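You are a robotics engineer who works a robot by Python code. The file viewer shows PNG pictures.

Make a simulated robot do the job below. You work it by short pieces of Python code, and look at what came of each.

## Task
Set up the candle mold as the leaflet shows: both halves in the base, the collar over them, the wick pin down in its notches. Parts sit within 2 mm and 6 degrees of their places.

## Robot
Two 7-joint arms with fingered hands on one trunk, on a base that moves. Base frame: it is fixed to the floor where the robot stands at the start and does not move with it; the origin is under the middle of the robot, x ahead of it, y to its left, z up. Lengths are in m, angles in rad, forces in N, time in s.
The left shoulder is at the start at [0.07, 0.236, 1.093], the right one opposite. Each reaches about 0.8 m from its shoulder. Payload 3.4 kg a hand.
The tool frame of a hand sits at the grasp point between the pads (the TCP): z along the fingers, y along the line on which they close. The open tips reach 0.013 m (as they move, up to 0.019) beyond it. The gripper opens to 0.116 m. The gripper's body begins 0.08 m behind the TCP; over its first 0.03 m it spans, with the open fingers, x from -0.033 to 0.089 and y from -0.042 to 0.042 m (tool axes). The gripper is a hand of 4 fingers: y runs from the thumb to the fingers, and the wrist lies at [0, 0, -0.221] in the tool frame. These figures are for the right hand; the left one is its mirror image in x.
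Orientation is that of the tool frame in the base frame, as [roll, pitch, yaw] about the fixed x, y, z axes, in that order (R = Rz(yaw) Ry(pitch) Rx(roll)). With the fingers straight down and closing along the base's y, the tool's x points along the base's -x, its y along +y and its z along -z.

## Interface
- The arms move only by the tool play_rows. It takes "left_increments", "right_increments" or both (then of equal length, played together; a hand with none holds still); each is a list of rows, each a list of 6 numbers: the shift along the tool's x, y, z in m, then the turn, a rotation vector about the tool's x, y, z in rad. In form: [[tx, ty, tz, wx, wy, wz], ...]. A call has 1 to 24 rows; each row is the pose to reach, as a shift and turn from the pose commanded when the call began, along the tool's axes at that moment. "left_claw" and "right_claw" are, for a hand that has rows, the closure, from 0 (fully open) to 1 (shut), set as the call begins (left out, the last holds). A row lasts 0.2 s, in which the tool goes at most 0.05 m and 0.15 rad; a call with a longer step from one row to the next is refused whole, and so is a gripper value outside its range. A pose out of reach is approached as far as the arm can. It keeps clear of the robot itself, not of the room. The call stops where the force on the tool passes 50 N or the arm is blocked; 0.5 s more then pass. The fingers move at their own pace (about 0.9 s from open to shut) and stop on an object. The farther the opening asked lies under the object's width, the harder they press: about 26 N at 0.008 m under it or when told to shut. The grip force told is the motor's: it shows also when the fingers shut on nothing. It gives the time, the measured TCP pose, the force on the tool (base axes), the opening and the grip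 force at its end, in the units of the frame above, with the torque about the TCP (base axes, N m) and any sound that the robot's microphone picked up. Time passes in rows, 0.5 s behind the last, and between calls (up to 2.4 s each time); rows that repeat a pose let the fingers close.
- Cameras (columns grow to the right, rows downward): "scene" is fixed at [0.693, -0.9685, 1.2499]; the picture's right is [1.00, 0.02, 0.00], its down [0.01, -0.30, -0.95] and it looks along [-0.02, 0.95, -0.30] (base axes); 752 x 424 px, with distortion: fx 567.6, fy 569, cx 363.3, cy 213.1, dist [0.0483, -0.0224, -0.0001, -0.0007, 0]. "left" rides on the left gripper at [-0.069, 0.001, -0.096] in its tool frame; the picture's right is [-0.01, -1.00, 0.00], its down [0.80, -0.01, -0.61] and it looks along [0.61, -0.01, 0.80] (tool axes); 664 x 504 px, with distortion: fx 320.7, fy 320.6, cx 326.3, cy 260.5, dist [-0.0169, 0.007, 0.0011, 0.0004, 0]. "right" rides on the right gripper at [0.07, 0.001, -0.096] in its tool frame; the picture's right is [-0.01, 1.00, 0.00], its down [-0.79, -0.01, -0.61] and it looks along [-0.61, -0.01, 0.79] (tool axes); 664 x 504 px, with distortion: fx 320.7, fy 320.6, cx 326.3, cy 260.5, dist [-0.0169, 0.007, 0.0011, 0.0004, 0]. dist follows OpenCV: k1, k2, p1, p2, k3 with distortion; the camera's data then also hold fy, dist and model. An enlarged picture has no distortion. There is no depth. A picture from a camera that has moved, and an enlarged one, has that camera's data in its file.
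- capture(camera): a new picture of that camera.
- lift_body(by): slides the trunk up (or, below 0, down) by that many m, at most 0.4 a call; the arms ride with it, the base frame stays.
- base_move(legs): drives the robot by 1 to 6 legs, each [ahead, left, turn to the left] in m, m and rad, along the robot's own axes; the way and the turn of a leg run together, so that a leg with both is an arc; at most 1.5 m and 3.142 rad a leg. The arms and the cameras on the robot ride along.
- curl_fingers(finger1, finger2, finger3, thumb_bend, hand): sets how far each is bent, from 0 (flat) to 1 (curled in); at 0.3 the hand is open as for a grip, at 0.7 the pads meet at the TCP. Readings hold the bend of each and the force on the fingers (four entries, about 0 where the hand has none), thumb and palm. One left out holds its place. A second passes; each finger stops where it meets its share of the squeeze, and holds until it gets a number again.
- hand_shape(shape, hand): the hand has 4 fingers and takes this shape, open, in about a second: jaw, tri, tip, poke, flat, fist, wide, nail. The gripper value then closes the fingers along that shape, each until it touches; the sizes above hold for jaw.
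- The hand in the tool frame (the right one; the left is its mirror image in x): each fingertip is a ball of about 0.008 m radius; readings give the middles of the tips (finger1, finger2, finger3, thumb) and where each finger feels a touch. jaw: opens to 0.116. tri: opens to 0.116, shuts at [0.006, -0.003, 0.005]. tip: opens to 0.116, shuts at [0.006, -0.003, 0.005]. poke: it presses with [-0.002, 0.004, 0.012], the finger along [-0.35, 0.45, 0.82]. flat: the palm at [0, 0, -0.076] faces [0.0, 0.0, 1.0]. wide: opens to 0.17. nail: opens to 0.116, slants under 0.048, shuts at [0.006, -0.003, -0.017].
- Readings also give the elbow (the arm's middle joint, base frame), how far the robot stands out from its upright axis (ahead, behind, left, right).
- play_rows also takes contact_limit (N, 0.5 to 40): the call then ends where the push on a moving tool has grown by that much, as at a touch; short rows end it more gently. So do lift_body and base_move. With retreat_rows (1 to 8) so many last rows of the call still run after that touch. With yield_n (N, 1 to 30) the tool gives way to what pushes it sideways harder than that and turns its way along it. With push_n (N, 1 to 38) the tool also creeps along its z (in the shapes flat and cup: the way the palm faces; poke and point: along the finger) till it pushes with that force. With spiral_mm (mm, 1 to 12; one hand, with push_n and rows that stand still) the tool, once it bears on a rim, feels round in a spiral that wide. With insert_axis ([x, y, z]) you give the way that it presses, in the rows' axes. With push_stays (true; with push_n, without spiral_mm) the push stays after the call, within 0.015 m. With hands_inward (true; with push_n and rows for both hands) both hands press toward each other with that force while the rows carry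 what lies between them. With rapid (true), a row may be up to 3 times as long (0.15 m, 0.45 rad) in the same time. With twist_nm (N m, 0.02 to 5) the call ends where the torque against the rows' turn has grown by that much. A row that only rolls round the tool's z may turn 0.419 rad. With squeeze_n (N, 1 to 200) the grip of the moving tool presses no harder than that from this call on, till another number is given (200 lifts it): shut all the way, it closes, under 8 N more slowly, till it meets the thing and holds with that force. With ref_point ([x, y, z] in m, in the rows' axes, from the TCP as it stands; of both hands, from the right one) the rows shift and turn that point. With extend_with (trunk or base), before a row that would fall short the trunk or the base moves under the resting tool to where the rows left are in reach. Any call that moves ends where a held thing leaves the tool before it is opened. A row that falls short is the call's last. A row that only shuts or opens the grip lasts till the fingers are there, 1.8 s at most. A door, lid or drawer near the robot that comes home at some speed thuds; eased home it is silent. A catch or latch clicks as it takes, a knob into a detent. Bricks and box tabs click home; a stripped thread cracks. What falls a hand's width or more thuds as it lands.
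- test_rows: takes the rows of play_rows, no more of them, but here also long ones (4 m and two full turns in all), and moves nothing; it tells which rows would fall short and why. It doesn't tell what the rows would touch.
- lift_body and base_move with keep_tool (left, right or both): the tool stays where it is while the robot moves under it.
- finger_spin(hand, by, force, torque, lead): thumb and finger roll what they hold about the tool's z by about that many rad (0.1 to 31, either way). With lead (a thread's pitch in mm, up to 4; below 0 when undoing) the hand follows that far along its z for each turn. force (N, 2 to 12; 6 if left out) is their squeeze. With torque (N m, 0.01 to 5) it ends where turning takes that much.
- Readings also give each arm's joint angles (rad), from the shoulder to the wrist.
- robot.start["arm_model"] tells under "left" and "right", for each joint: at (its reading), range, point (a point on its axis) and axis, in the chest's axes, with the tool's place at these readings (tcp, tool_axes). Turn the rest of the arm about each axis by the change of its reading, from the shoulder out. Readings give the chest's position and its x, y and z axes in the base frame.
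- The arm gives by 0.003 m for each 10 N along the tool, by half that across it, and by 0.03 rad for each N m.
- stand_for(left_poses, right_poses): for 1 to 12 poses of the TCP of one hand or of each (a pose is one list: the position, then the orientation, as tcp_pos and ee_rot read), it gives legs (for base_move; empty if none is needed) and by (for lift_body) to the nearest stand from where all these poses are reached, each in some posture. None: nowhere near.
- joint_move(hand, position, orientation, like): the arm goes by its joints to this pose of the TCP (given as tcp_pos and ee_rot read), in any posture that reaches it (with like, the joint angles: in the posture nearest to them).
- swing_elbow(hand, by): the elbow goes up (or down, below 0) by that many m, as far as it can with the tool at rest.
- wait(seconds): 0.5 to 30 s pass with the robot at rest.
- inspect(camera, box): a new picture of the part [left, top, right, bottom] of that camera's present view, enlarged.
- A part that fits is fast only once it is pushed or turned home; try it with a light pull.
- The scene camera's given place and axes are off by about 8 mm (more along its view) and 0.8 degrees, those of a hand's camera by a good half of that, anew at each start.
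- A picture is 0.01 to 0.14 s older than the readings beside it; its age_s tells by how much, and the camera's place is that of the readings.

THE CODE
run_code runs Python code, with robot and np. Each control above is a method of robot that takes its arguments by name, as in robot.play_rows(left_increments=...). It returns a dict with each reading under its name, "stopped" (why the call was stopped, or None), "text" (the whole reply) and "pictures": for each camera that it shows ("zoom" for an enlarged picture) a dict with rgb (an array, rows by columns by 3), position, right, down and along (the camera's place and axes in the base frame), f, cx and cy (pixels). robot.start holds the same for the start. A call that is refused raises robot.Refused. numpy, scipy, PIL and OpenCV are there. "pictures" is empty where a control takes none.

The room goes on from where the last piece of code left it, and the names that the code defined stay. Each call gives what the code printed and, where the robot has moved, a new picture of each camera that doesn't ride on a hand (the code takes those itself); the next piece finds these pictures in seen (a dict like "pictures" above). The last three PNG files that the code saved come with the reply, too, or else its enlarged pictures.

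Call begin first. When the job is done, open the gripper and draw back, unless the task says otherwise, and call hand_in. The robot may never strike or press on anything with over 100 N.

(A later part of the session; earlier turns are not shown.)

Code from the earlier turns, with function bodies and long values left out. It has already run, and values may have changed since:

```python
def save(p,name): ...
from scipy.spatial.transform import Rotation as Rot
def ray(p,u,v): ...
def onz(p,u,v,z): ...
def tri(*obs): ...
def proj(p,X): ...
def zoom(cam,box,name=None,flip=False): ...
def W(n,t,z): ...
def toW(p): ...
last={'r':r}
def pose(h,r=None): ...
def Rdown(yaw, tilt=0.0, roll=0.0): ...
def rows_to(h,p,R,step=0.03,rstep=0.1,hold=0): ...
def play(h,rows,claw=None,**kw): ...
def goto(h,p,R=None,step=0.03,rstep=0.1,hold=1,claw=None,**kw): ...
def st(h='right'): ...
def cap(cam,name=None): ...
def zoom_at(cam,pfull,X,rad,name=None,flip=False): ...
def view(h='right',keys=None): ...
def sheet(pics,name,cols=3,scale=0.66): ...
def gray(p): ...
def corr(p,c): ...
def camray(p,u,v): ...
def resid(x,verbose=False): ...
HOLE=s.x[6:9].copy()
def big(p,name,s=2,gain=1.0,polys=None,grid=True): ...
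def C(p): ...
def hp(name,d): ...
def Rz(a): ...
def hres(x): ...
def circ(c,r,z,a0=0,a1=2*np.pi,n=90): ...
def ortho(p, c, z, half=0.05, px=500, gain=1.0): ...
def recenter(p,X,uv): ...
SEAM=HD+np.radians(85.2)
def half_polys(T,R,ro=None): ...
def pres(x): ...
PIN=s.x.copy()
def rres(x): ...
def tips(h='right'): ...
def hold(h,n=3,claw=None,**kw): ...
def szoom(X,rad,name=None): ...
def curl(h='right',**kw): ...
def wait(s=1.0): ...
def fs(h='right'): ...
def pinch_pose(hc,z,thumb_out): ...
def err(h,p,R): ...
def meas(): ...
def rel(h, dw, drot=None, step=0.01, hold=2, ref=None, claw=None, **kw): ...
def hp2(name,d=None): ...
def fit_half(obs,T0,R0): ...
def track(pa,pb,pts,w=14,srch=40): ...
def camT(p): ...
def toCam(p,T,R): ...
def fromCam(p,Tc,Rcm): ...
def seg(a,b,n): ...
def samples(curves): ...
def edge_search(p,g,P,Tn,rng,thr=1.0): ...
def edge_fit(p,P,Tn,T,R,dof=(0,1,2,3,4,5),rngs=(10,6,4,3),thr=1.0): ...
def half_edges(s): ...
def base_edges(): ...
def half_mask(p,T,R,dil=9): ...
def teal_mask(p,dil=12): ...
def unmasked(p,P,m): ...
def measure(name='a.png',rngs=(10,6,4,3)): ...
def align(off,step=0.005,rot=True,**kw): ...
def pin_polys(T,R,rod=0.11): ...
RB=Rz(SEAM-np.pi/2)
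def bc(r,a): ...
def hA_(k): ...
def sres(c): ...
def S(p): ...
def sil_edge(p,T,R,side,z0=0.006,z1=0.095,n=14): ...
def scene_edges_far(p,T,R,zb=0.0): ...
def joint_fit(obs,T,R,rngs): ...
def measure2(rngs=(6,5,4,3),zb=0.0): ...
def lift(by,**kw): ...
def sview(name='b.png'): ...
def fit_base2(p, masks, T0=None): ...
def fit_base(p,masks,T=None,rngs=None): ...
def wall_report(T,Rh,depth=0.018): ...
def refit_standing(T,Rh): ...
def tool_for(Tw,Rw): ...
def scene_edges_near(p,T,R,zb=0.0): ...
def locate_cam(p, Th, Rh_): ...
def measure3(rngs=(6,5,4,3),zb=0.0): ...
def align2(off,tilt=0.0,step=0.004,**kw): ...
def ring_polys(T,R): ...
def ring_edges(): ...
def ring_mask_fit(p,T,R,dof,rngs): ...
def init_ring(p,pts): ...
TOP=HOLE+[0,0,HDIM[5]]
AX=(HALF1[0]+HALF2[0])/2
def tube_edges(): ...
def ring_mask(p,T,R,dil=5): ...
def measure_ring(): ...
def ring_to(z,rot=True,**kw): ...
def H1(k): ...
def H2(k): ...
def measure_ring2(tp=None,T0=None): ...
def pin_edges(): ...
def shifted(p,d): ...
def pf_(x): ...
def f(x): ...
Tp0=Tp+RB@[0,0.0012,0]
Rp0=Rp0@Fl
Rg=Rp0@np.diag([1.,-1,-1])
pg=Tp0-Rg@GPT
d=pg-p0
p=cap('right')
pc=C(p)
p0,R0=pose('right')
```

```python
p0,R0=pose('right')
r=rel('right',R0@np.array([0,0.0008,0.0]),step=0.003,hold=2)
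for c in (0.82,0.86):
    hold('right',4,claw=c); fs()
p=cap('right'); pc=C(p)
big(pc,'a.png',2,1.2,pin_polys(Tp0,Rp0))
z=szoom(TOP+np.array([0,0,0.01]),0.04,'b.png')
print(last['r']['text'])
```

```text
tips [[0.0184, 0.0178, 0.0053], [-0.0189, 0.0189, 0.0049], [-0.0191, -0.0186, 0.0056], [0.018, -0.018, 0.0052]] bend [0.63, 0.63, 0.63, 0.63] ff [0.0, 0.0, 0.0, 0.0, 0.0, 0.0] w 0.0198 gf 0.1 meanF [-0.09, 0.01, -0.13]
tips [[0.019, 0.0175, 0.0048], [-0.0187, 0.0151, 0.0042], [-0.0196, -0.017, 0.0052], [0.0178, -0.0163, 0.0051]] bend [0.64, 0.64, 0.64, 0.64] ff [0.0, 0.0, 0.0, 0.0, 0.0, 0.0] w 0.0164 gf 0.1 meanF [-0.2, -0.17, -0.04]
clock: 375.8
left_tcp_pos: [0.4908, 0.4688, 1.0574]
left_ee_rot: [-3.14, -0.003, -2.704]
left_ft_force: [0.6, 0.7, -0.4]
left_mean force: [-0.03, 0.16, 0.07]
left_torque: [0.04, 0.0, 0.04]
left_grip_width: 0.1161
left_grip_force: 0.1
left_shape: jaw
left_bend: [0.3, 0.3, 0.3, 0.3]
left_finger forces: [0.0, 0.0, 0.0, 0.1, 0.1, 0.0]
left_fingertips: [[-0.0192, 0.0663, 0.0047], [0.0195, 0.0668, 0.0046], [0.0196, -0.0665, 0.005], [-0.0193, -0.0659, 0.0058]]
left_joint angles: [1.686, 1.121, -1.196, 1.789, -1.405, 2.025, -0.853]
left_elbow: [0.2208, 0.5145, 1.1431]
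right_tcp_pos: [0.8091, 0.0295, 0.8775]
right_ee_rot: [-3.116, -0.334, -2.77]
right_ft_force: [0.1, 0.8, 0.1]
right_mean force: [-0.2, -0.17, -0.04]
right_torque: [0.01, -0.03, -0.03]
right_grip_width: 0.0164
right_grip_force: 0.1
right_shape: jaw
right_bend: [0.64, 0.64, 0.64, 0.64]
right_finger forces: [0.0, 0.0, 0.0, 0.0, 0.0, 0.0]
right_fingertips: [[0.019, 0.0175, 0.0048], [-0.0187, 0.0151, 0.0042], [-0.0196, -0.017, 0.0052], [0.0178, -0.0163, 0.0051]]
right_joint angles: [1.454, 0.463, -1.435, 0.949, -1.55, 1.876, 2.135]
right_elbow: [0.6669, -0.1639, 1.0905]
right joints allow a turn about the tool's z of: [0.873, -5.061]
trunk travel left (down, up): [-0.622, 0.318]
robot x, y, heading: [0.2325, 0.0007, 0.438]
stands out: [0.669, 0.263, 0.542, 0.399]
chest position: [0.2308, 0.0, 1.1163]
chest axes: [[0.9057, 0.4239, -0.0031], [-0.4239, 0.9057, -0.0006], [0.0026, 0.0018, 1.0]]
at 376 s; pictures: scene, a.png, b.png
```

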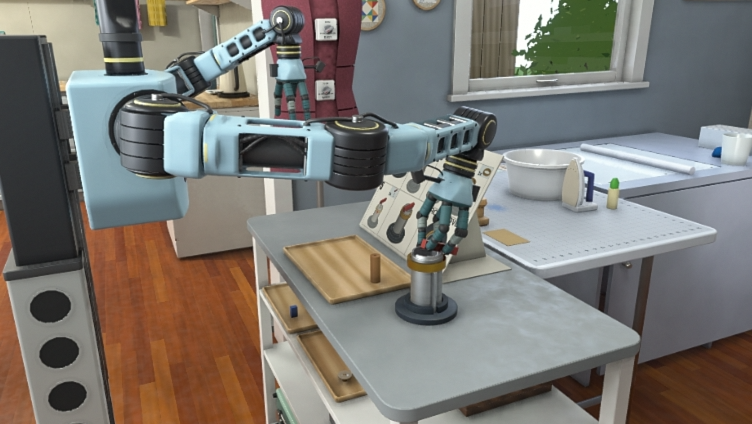

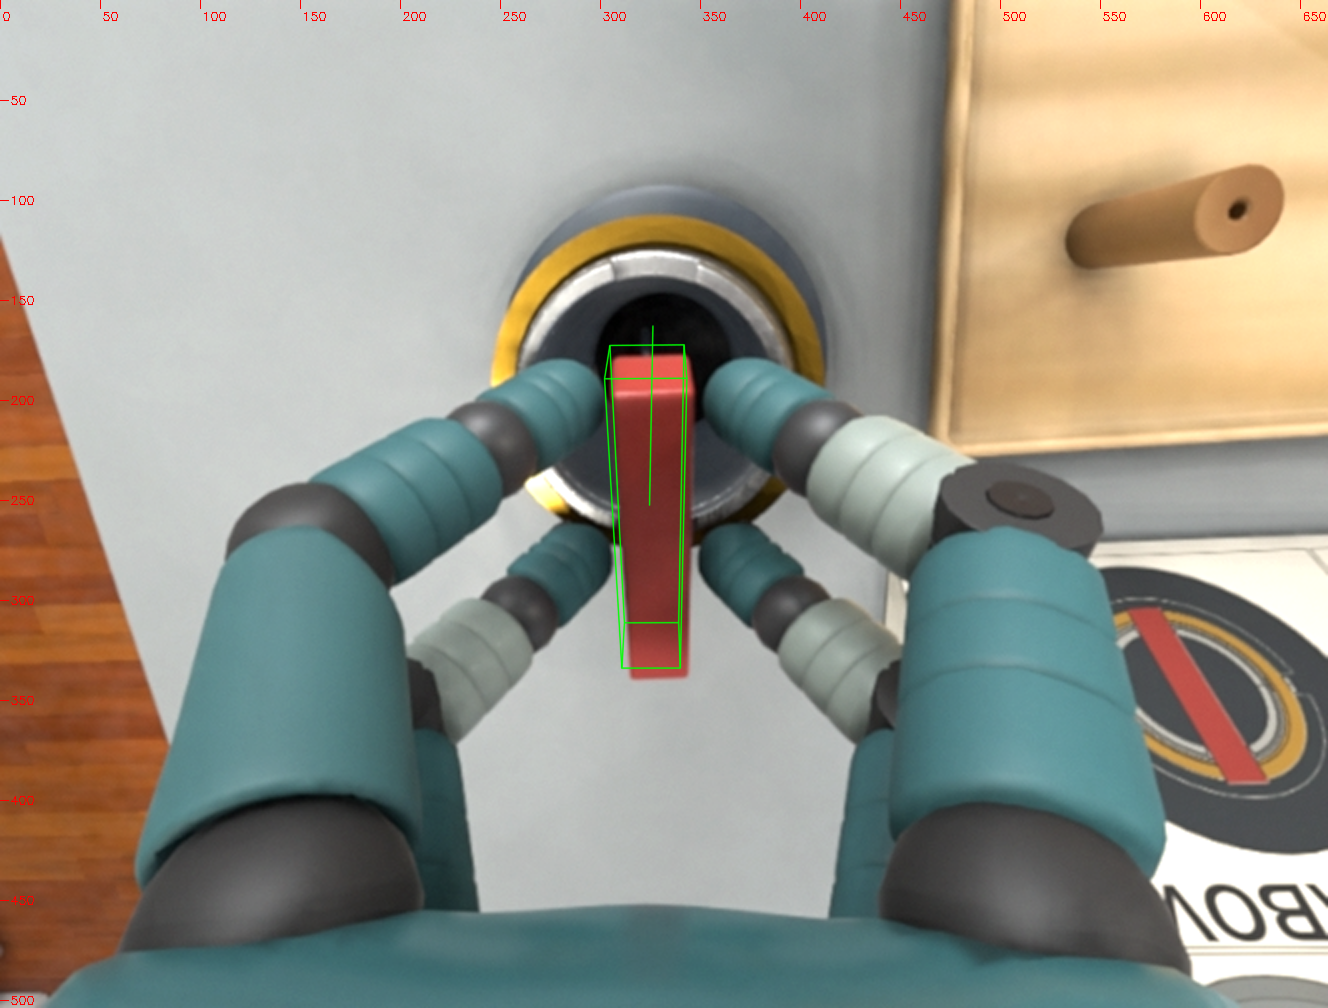

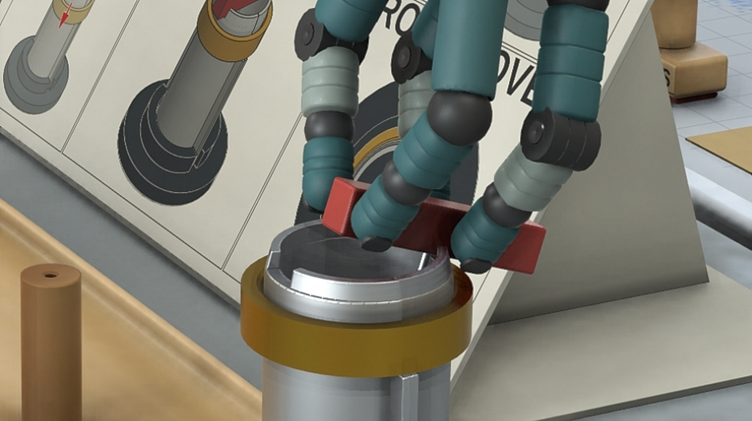

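```python
for c in (0.89,0.92):
    hold('right',4,claw=c); fs()
st()
p=cap('right'); pc=C(p)
big(pc,'a.png',2,1.2)
z=szoom(TOP+np.array([0,0,0.01]),0.04,'b.png')
```

```text
tips [[0.019, 0.0128, 0.0031], [-0.0194, 0.013, 0.0041], [-0.0186, -0.0133, 0.0039], [0.0176, -0.0136, 0.0032]] bend [0.67, 0.67, 0.67, 0.65] ff [5.4, 6.4, 6.5, 0.1, 5.2, 0.1] w 0.0151 gf 8.8 meanF [-0.26, -0.21, 0.07]
tips [[0.0191, 0.0124, 0.0027], [-0.0187, 0.0124, 0.0042], [-0.0189, -0.0124, 0.0045], [0.019, -0.0127, 0.0024]] bend [0.68, 0.67, 0.67, 0.65] ff [10.5, 11.2, 11.1, 0.0, 10.5, 0.0] w 0.0155 gf 13.9 meanF [0.39, 0.07, 0.03]
right W [ 0.7449 -0.3172  0.8774] pos [0.8091, 0.0295, 0.8774] rot [-3.116, -0.336, -2.77] F [0.3, 0.6, -0.5] T [0.02, 0.01, 0.01] w 0.0155 gf 13.9 q [1.454, 0.464, -1.435, 0.949, -1.55, 1.876, 2.135]
at 378 s; pictures: scene, a.png, b.png
```

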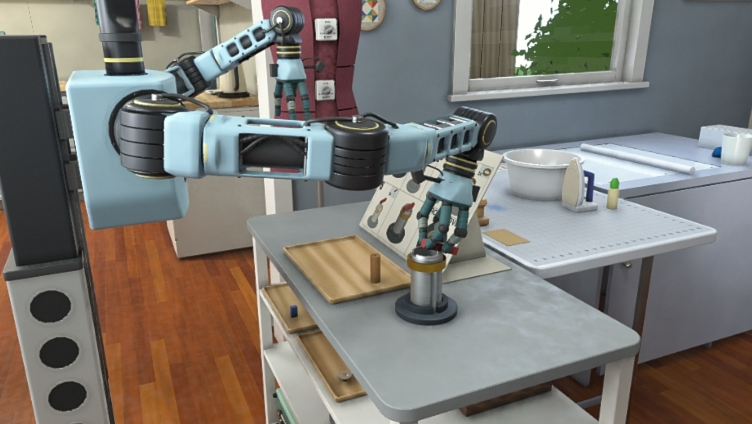

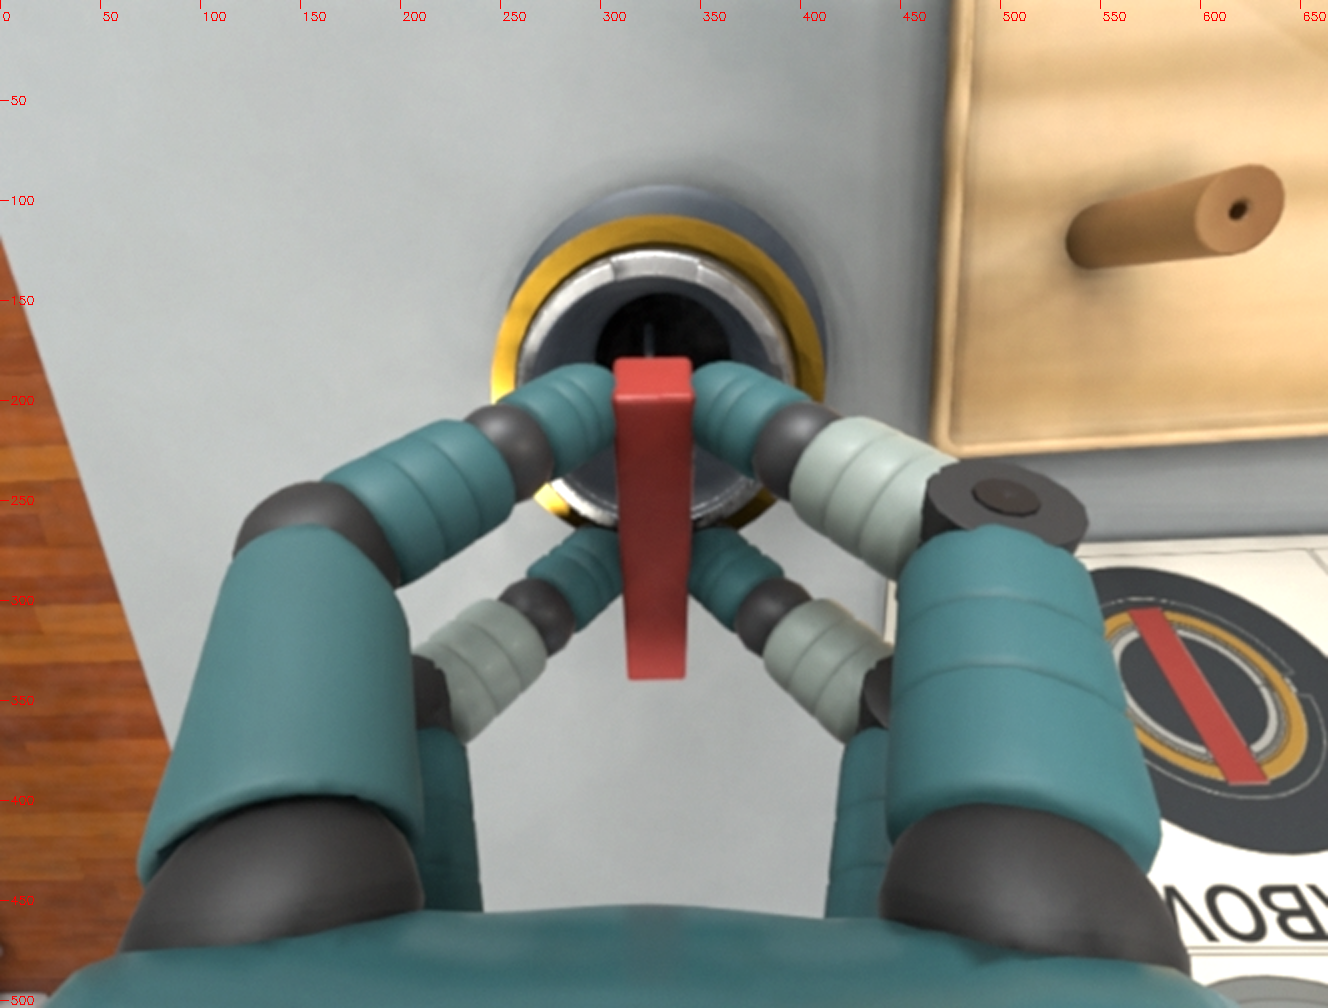

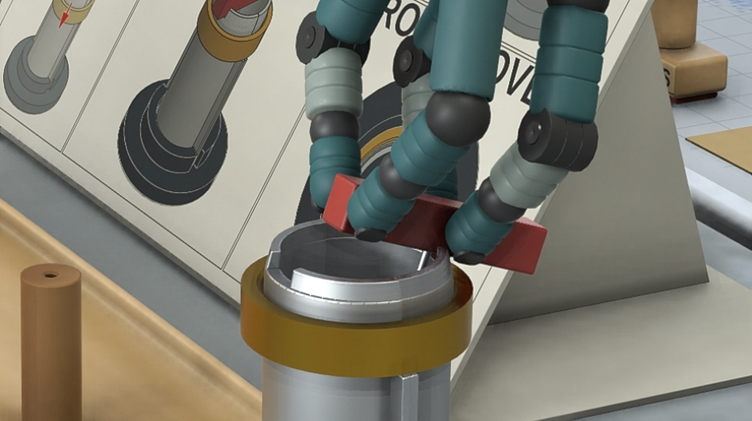

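```python
r=rel('right',[0,0,0.02],step=0.004,hold=2,contact_limit=4)
st(); fs()
p0,R0=pose('right')
Rup=Rdown(SEAM-np.pi/2)
GP=np.array([-0.0122,0,-0.004])
ptar=np.r_[HOLE[:2],HOLE[2]+0.155]-Rup@GP
print(toW(ptar))
r=goto('right',ptar,Rup,step=0.004,rstep=0.04,hold=2,contact_limit=4)
st(); fs()
p=cap('right'); pc=C(p)
big(pc,'a.png',2,1.2)
z=szoom(TOP+np.array([0,0,0.02]),0.06,'b.png')
```

```text
right W [ 0.7445 -0.3173  0.8974] pos [0.8088, 0.0292, 0.8974] rot [-3.115, -0.335, -2.769] F [-0.6, -0.2, 0.2] T [-0.04, -0.01, -0.02] w 0.0155 gf 14.3 q [1.485, 0.468, -1.422, 0.96, -1.538, 1.913, 2.145]
tips [[0.0191, 0.0124, 0.0027], [-0.0187, 0.0124, 0.0042], [-0.0189, -0.0124, 0.0045], [0.019, -0.0127, 0.0024]] bend [0.68, 0.67, 0.67, 0.65] ff [10.5, 11.1, 11.2, 0.0, 10.4, 0.0] w 0.0155 gf 14.3 meanF [-0.29, -0.29, -0.13]
[ 0.717  -0.317   0.9077]
right W [ 0.7164 -0.3175  0.9102] pos [0.7834, 0.0171, 0.9102] rot [-3.138, 0.0, -2.781] F [-0.8, 0.2, 0.4] T [-0.02, 0.0, 0.01] w 0.0155 gf 13.9 q [1.457, 0.815, -1.374, 1.63, -1.646, 1.689, 2.45]
tips [[0.0191, 0.0124, 0.0027], [-0.019, 0.0114, 0.0035], [-0.0189, -0.0124, 0.0045], [0.018, -0.0125, 0.0033]] bend [0.68, 0.68, 0.67, 0.65] ff [10.1, 12.6, 12.3, 0.0, 10.2, 0.1] w 0.0155 gf 13.9 meanF [-0.48, -0.26, -0.12]
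at 382 s; pictures: scene, a.png, b.png
```

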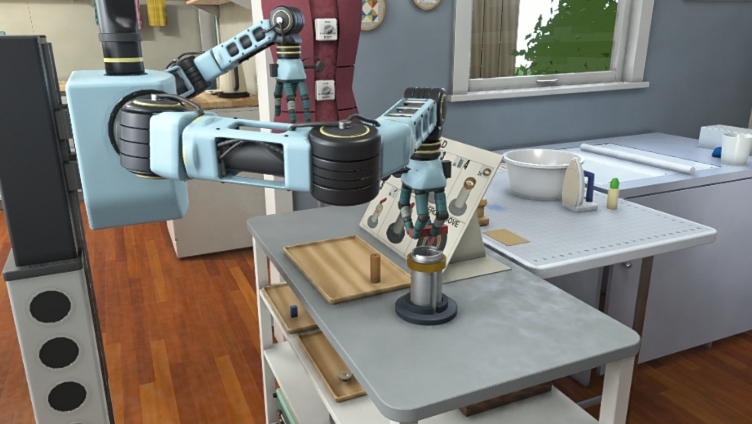

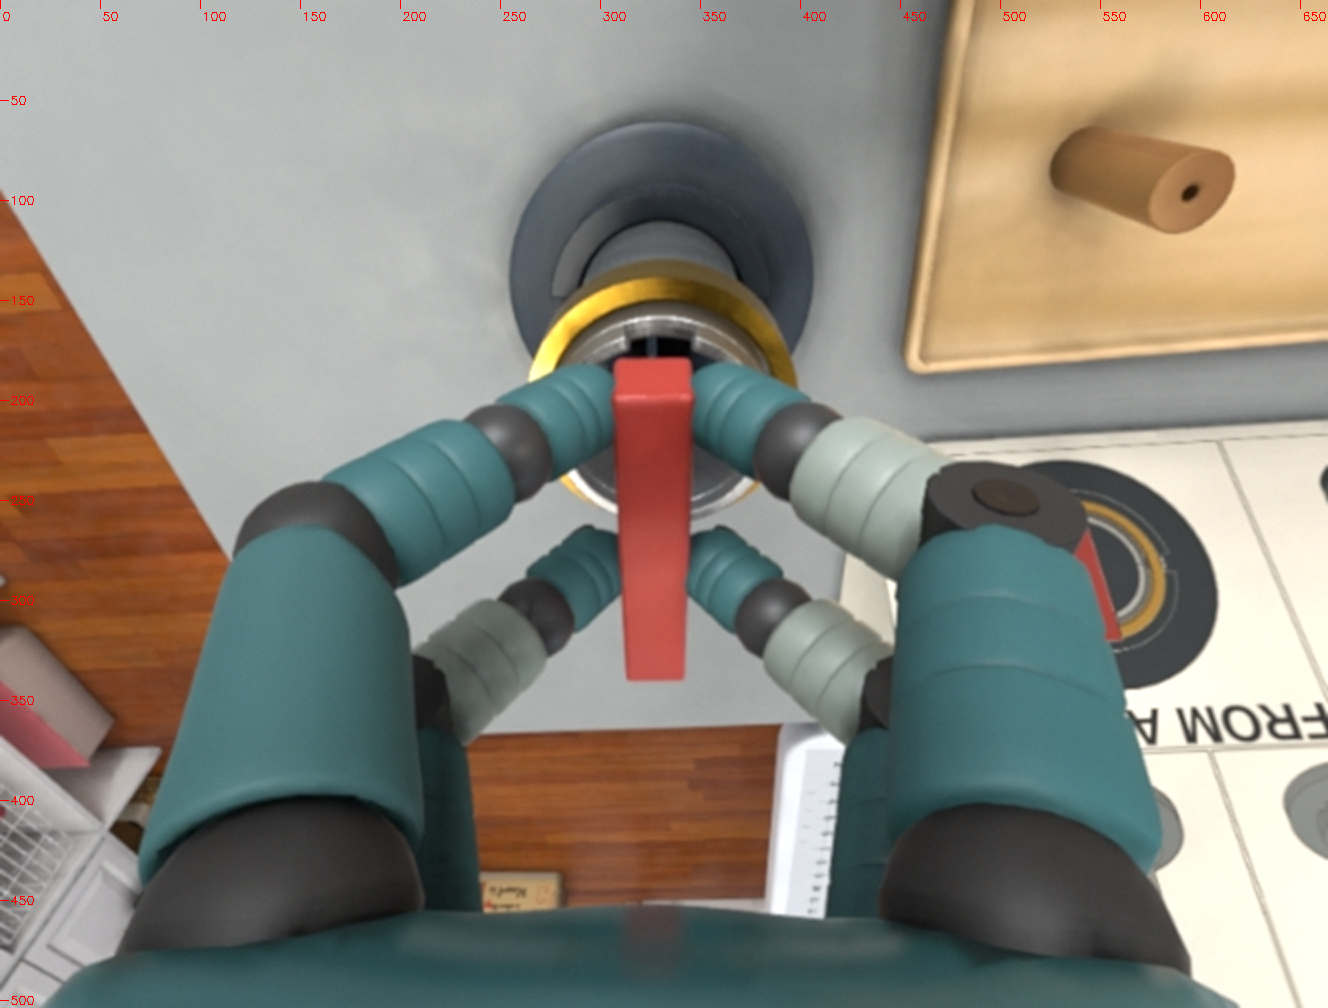

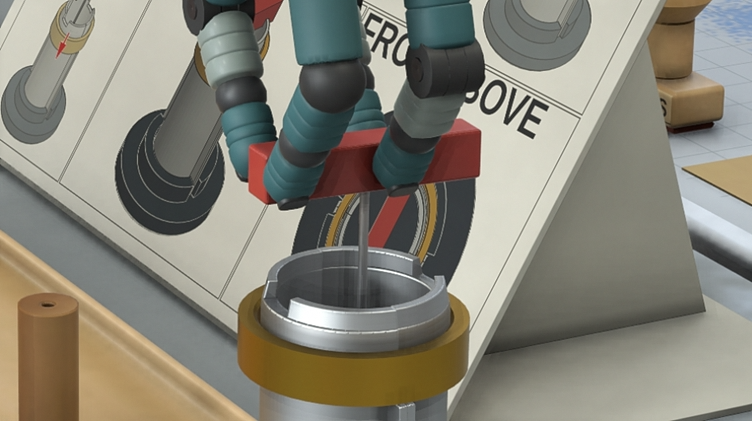

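```python
r=rel('right',[0,0,0.10],step=0.01,hold=3)
st(); fs()
p=cap('right'); pc=C(p)
big(pc,'a.png',2,1.2)
zs=szoom(TOP+np.array([0,0,0.07]),0.10,'b.png')
zh=zoom('right',[260,90,400,220],'c.png')
```

```text
right W [ 0.7171 -0.3171  1.0088] pos [0.7839, 0.0178, 1.0088] rot [-3.138, -0.002, -2.781] F [-0.4, 0.6, -0.2] T [0.02, -0.01, 0.0] w 0.0155 gf 14.1 q [1.693, 0.771, -1.377, 1.548, -1.491, 1.852, 2.443]
tips [[0.0191, 0.0124, 0.0027], [-0.019, 0.0114, 0.0035], [-0.0189, -0.0124, 0.0045], [0.018, -0.0125, 0.0033]] bend [0.68, 0.68, 0.67, 0.65] ff [9.8, 13.1, 12.9, 0.0, 9.9, 0.0] w 0.0155 gf 14.1 meanF [0.37, 0.06, 0.09]
at 385 s; pictures: scene, a.png, b.png, c.png
```

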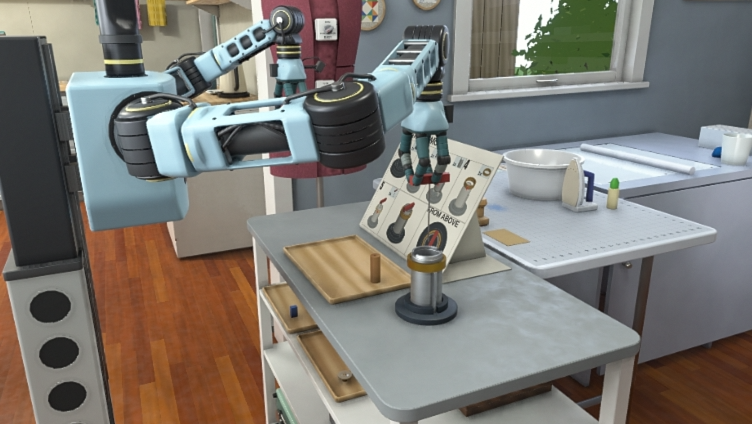

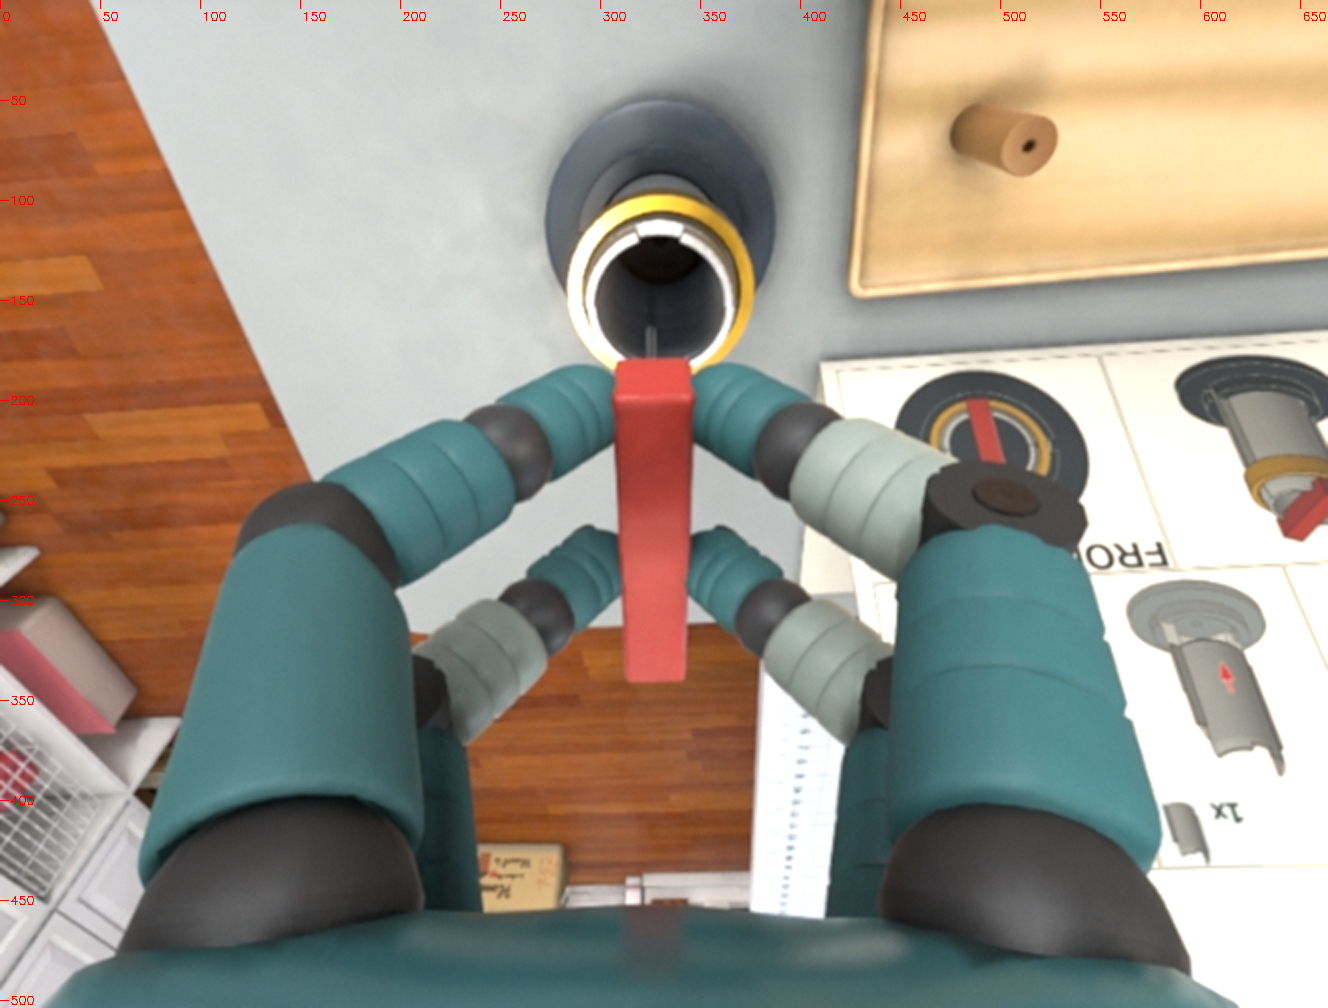

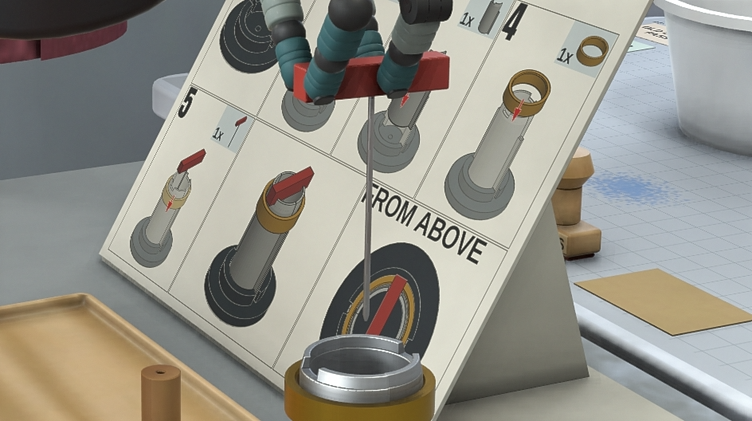

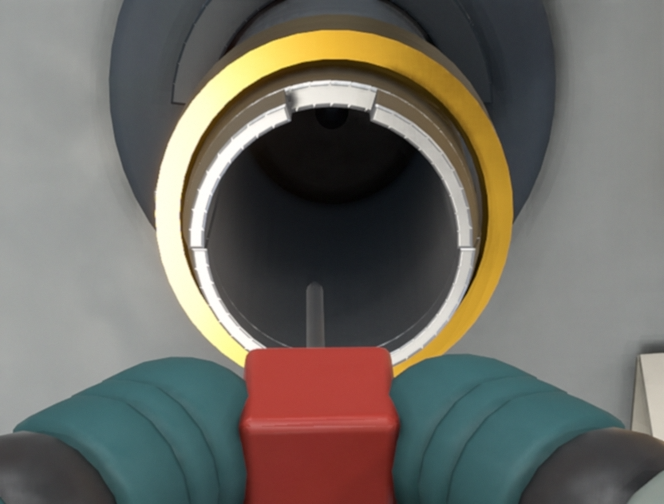

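```python
p0,R0=pose('right')
zh=zoom('right',[280,100,380,200]); zhc=C(zh)
zs1=szoom(TOP+np.array([0,0,0.015]),0.035); zs1c=S(zs1)
zs2=szoom(p0+np.array([0.011,0.004,-0.015]),0.035); zs2c=S(zs2)
def circ(c,r,z,n=48):
    a=np.linspace(0,2*np.pi,n); return c+np.c_[r*np.cos(a),r*np.sin(a),np.full(n,z)]
AXp=HOLE+RB@np.array([-0.00045,0.00015,0])
pl=[circ(AXp,0.0251,0.1082),circ(AXp,0.0278,0.1082),circ(HOLE,0.0035,0)]
big(zhc,'a.png',2,2.0,pl)
big(zs1c,'b.png',2,1.2,pl)
big(zs2c,'c.png',2,1.2)
print(AX,AXp)
```

```text
[0.7947 0.022  0.7567] [0.7947 0.022  0.7567]
at 385 s; pictures: a.png, b.png, c.png
```

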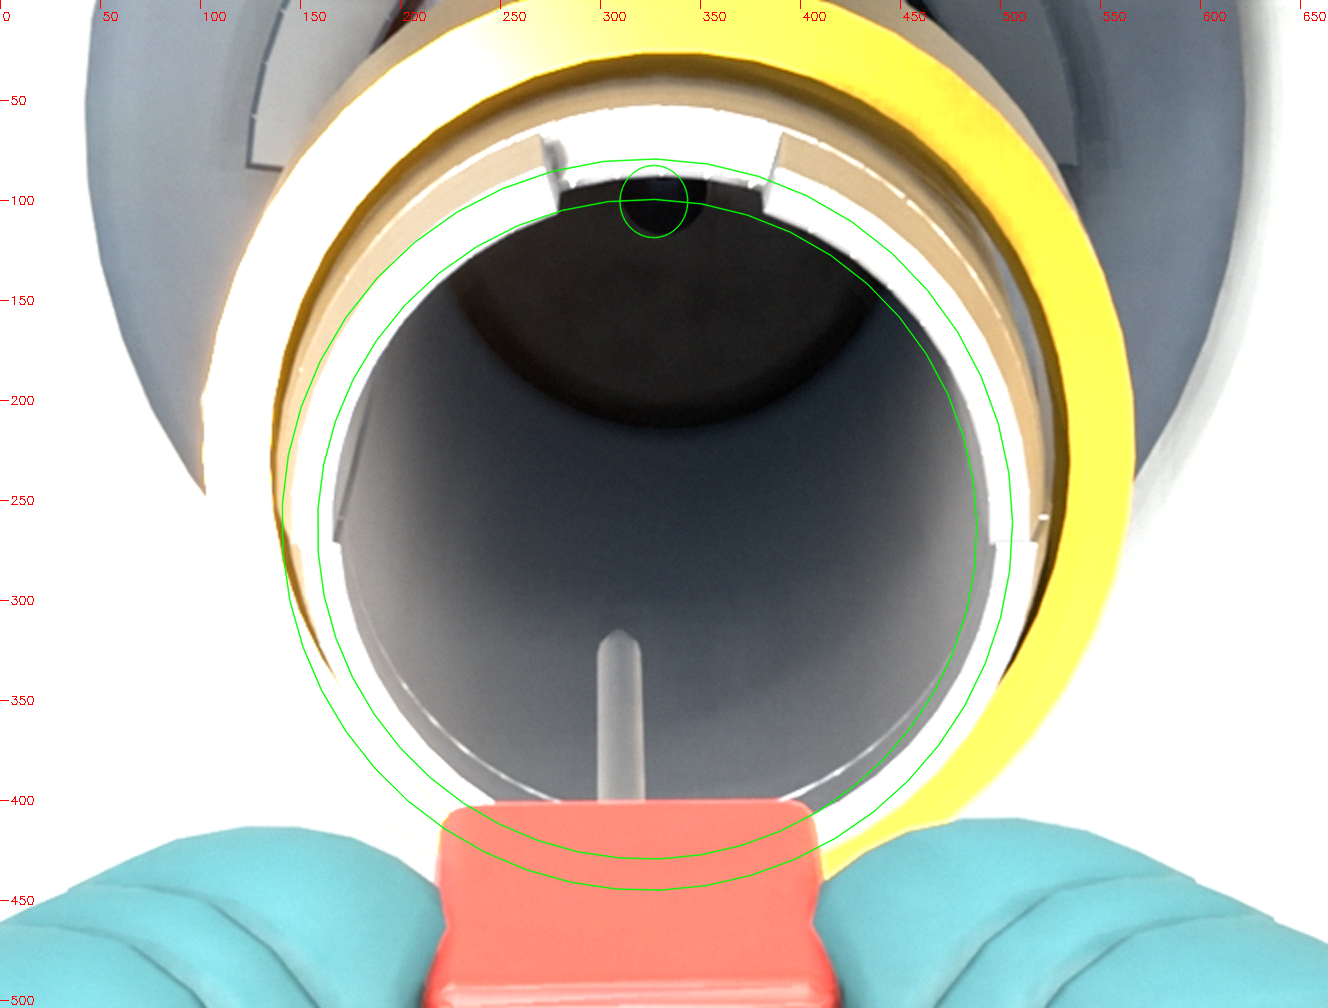

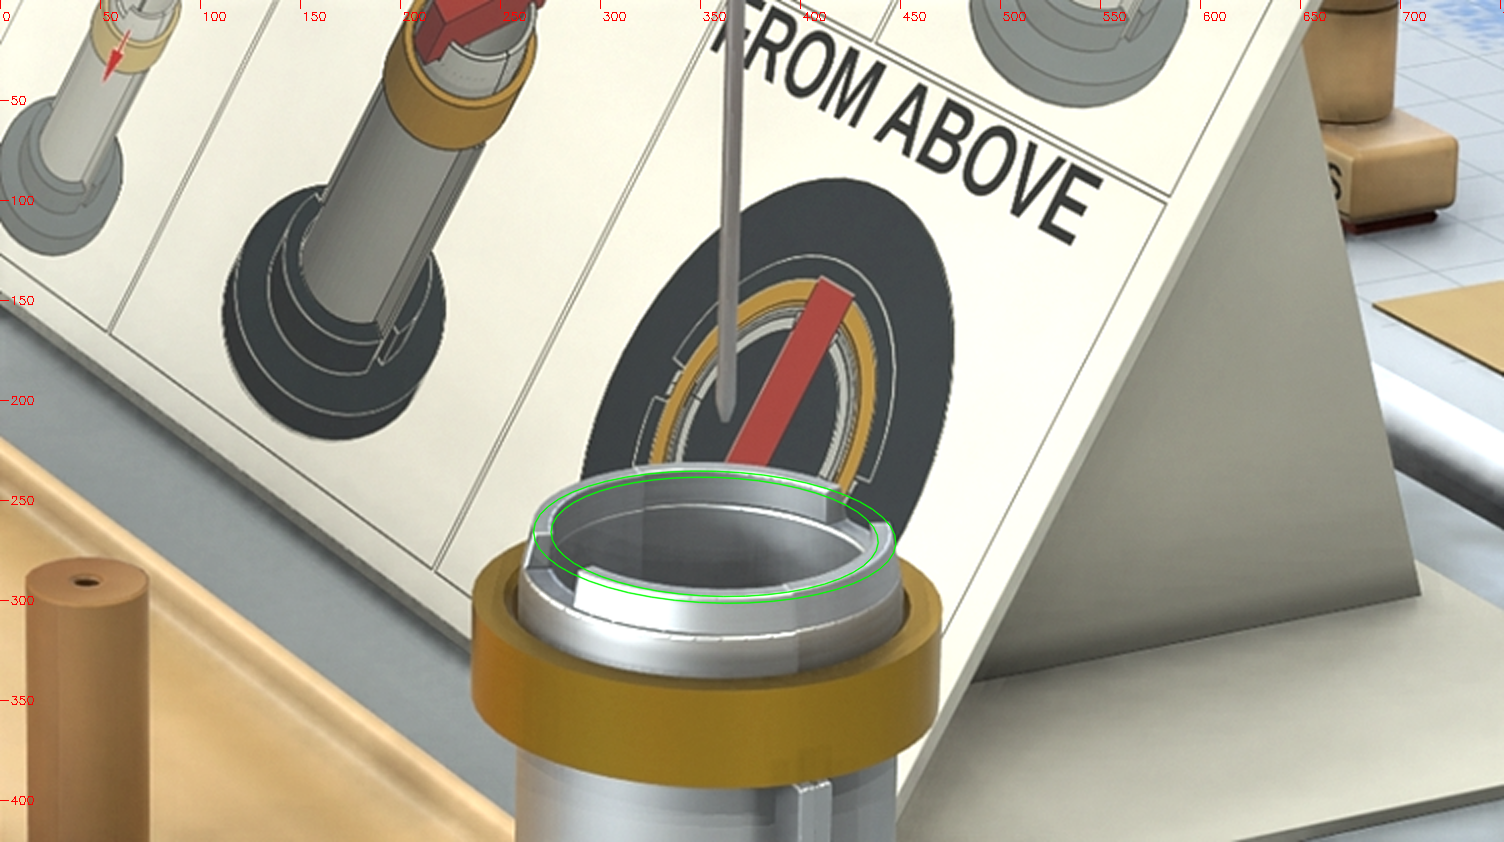

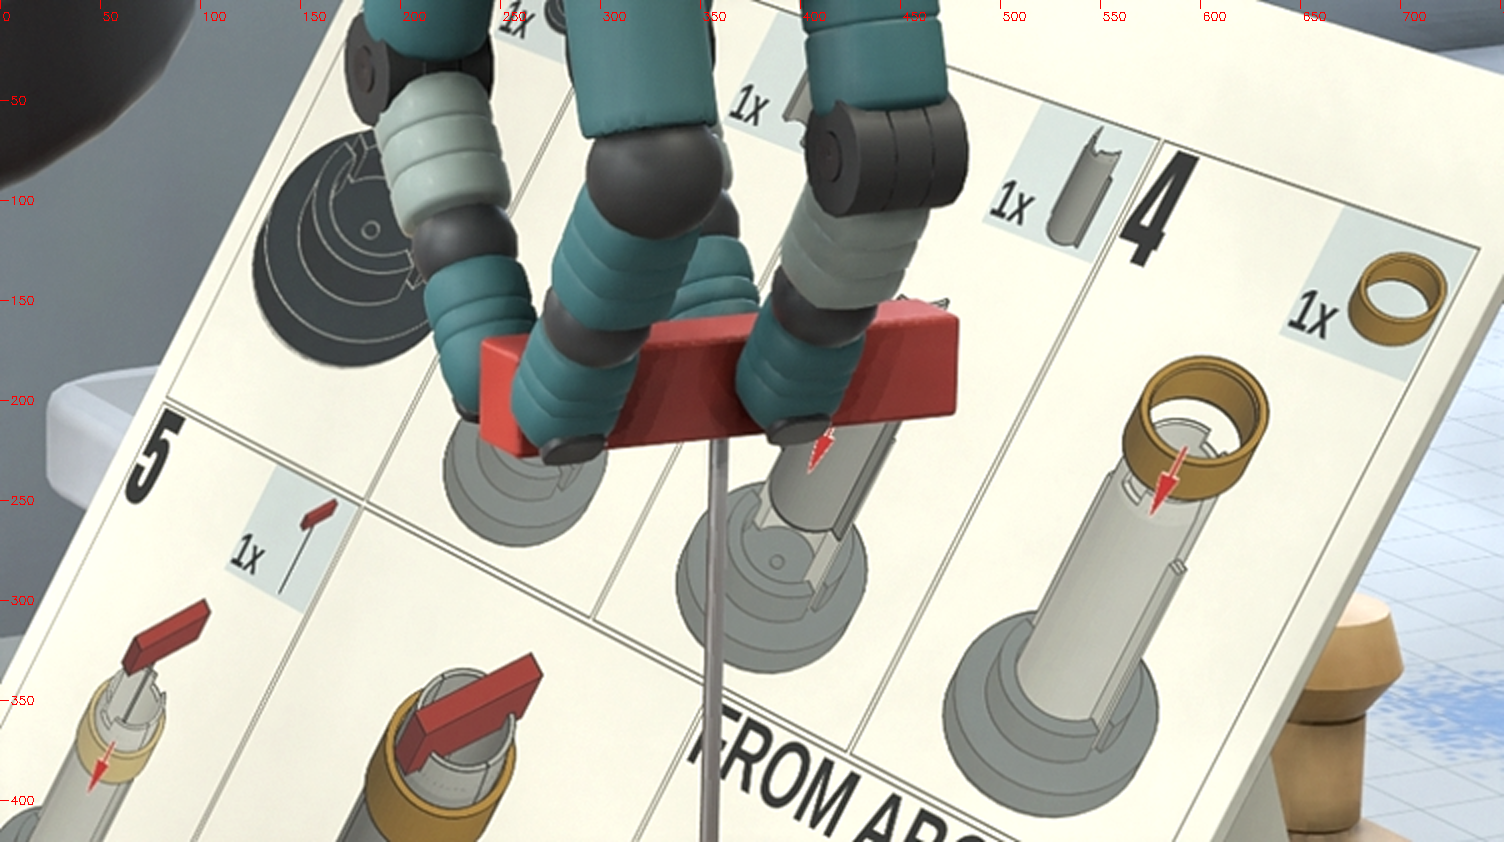

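```python
# rim centre seen in hand zoom (u=332.2) ; near seam corners v=271
def relB(X): return np.round(RB.T@(np.array(X)-HOLE)*1000,2)
zr=HOLE[2]+0.1082
for uv in [(166.5,271),(494.5,271),(170.5,271),(498,271),(279,105),(381.5,105)]:
    print(uv,relB(onz(zhc,*uv,zr)))
print('hole',relB(onz(zhc,331,99,HOLE[2])))
X,e=tri((zhc,309.5,315),(zs1c,362.3,210)); print('tip',relB(X),e)
# rod line in hand: points (309.5,322),(310.7,400)
# bar pose fit
Pp,Tn_=pin_edges()
Tb=p0+R0@np.array([-0.0122,0,-0.004]); Rb=R0@np.diag([1,-1,-1.])
zp=C(zoom('right',[230,160,430,350]))
T1,R1,q=edge_fit(zp,Pp,Tn_,Tb,Rb,rngs=(14,8,5,3)); print(q,relB(T1),np.degrees(Rot.from_matrix((RB@Rz(np.pi)).T@R1).as_rotvec()), 'tip',relB(T1+R1@[0,0,-0.1269]))
big(zp,'a.png',2,1.2,pin_polys(T1,R1))
big(zs2c,'b.png',2,1.2,pin_polys(T1,R1))
big(zs1c,'c.png',2,1.2,pin_polys(T1,R1,0.1269-PIN[8]))
```

```text
(166.5, 271) [ -0.88 -23.7  108.2 ]
(494.5, 271) [ -1.04  26.26 108.2 ]
(170.5, 271) [ -0.89 -23.09 108.2 ]
(498, 271) [ -1.04  26.8  108.2 ]
(279, 105) [-24.75  -6.19 108.2 ]
(381.5, 105) [-24.78   8.5  108.2 ]
hole [-0.27  0.95  0.  ]
tip [ -0.55  -1.77 127.54] [0.0006, 0.0006]
(0.4, 76, 76) [  0.08   0.95 255.98] [ 1.1879 -0.0535  0.318 ] tip [ -0.03  -1.68 129.11]
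at 385 s; pictures: a.png, b.png, c.png
```

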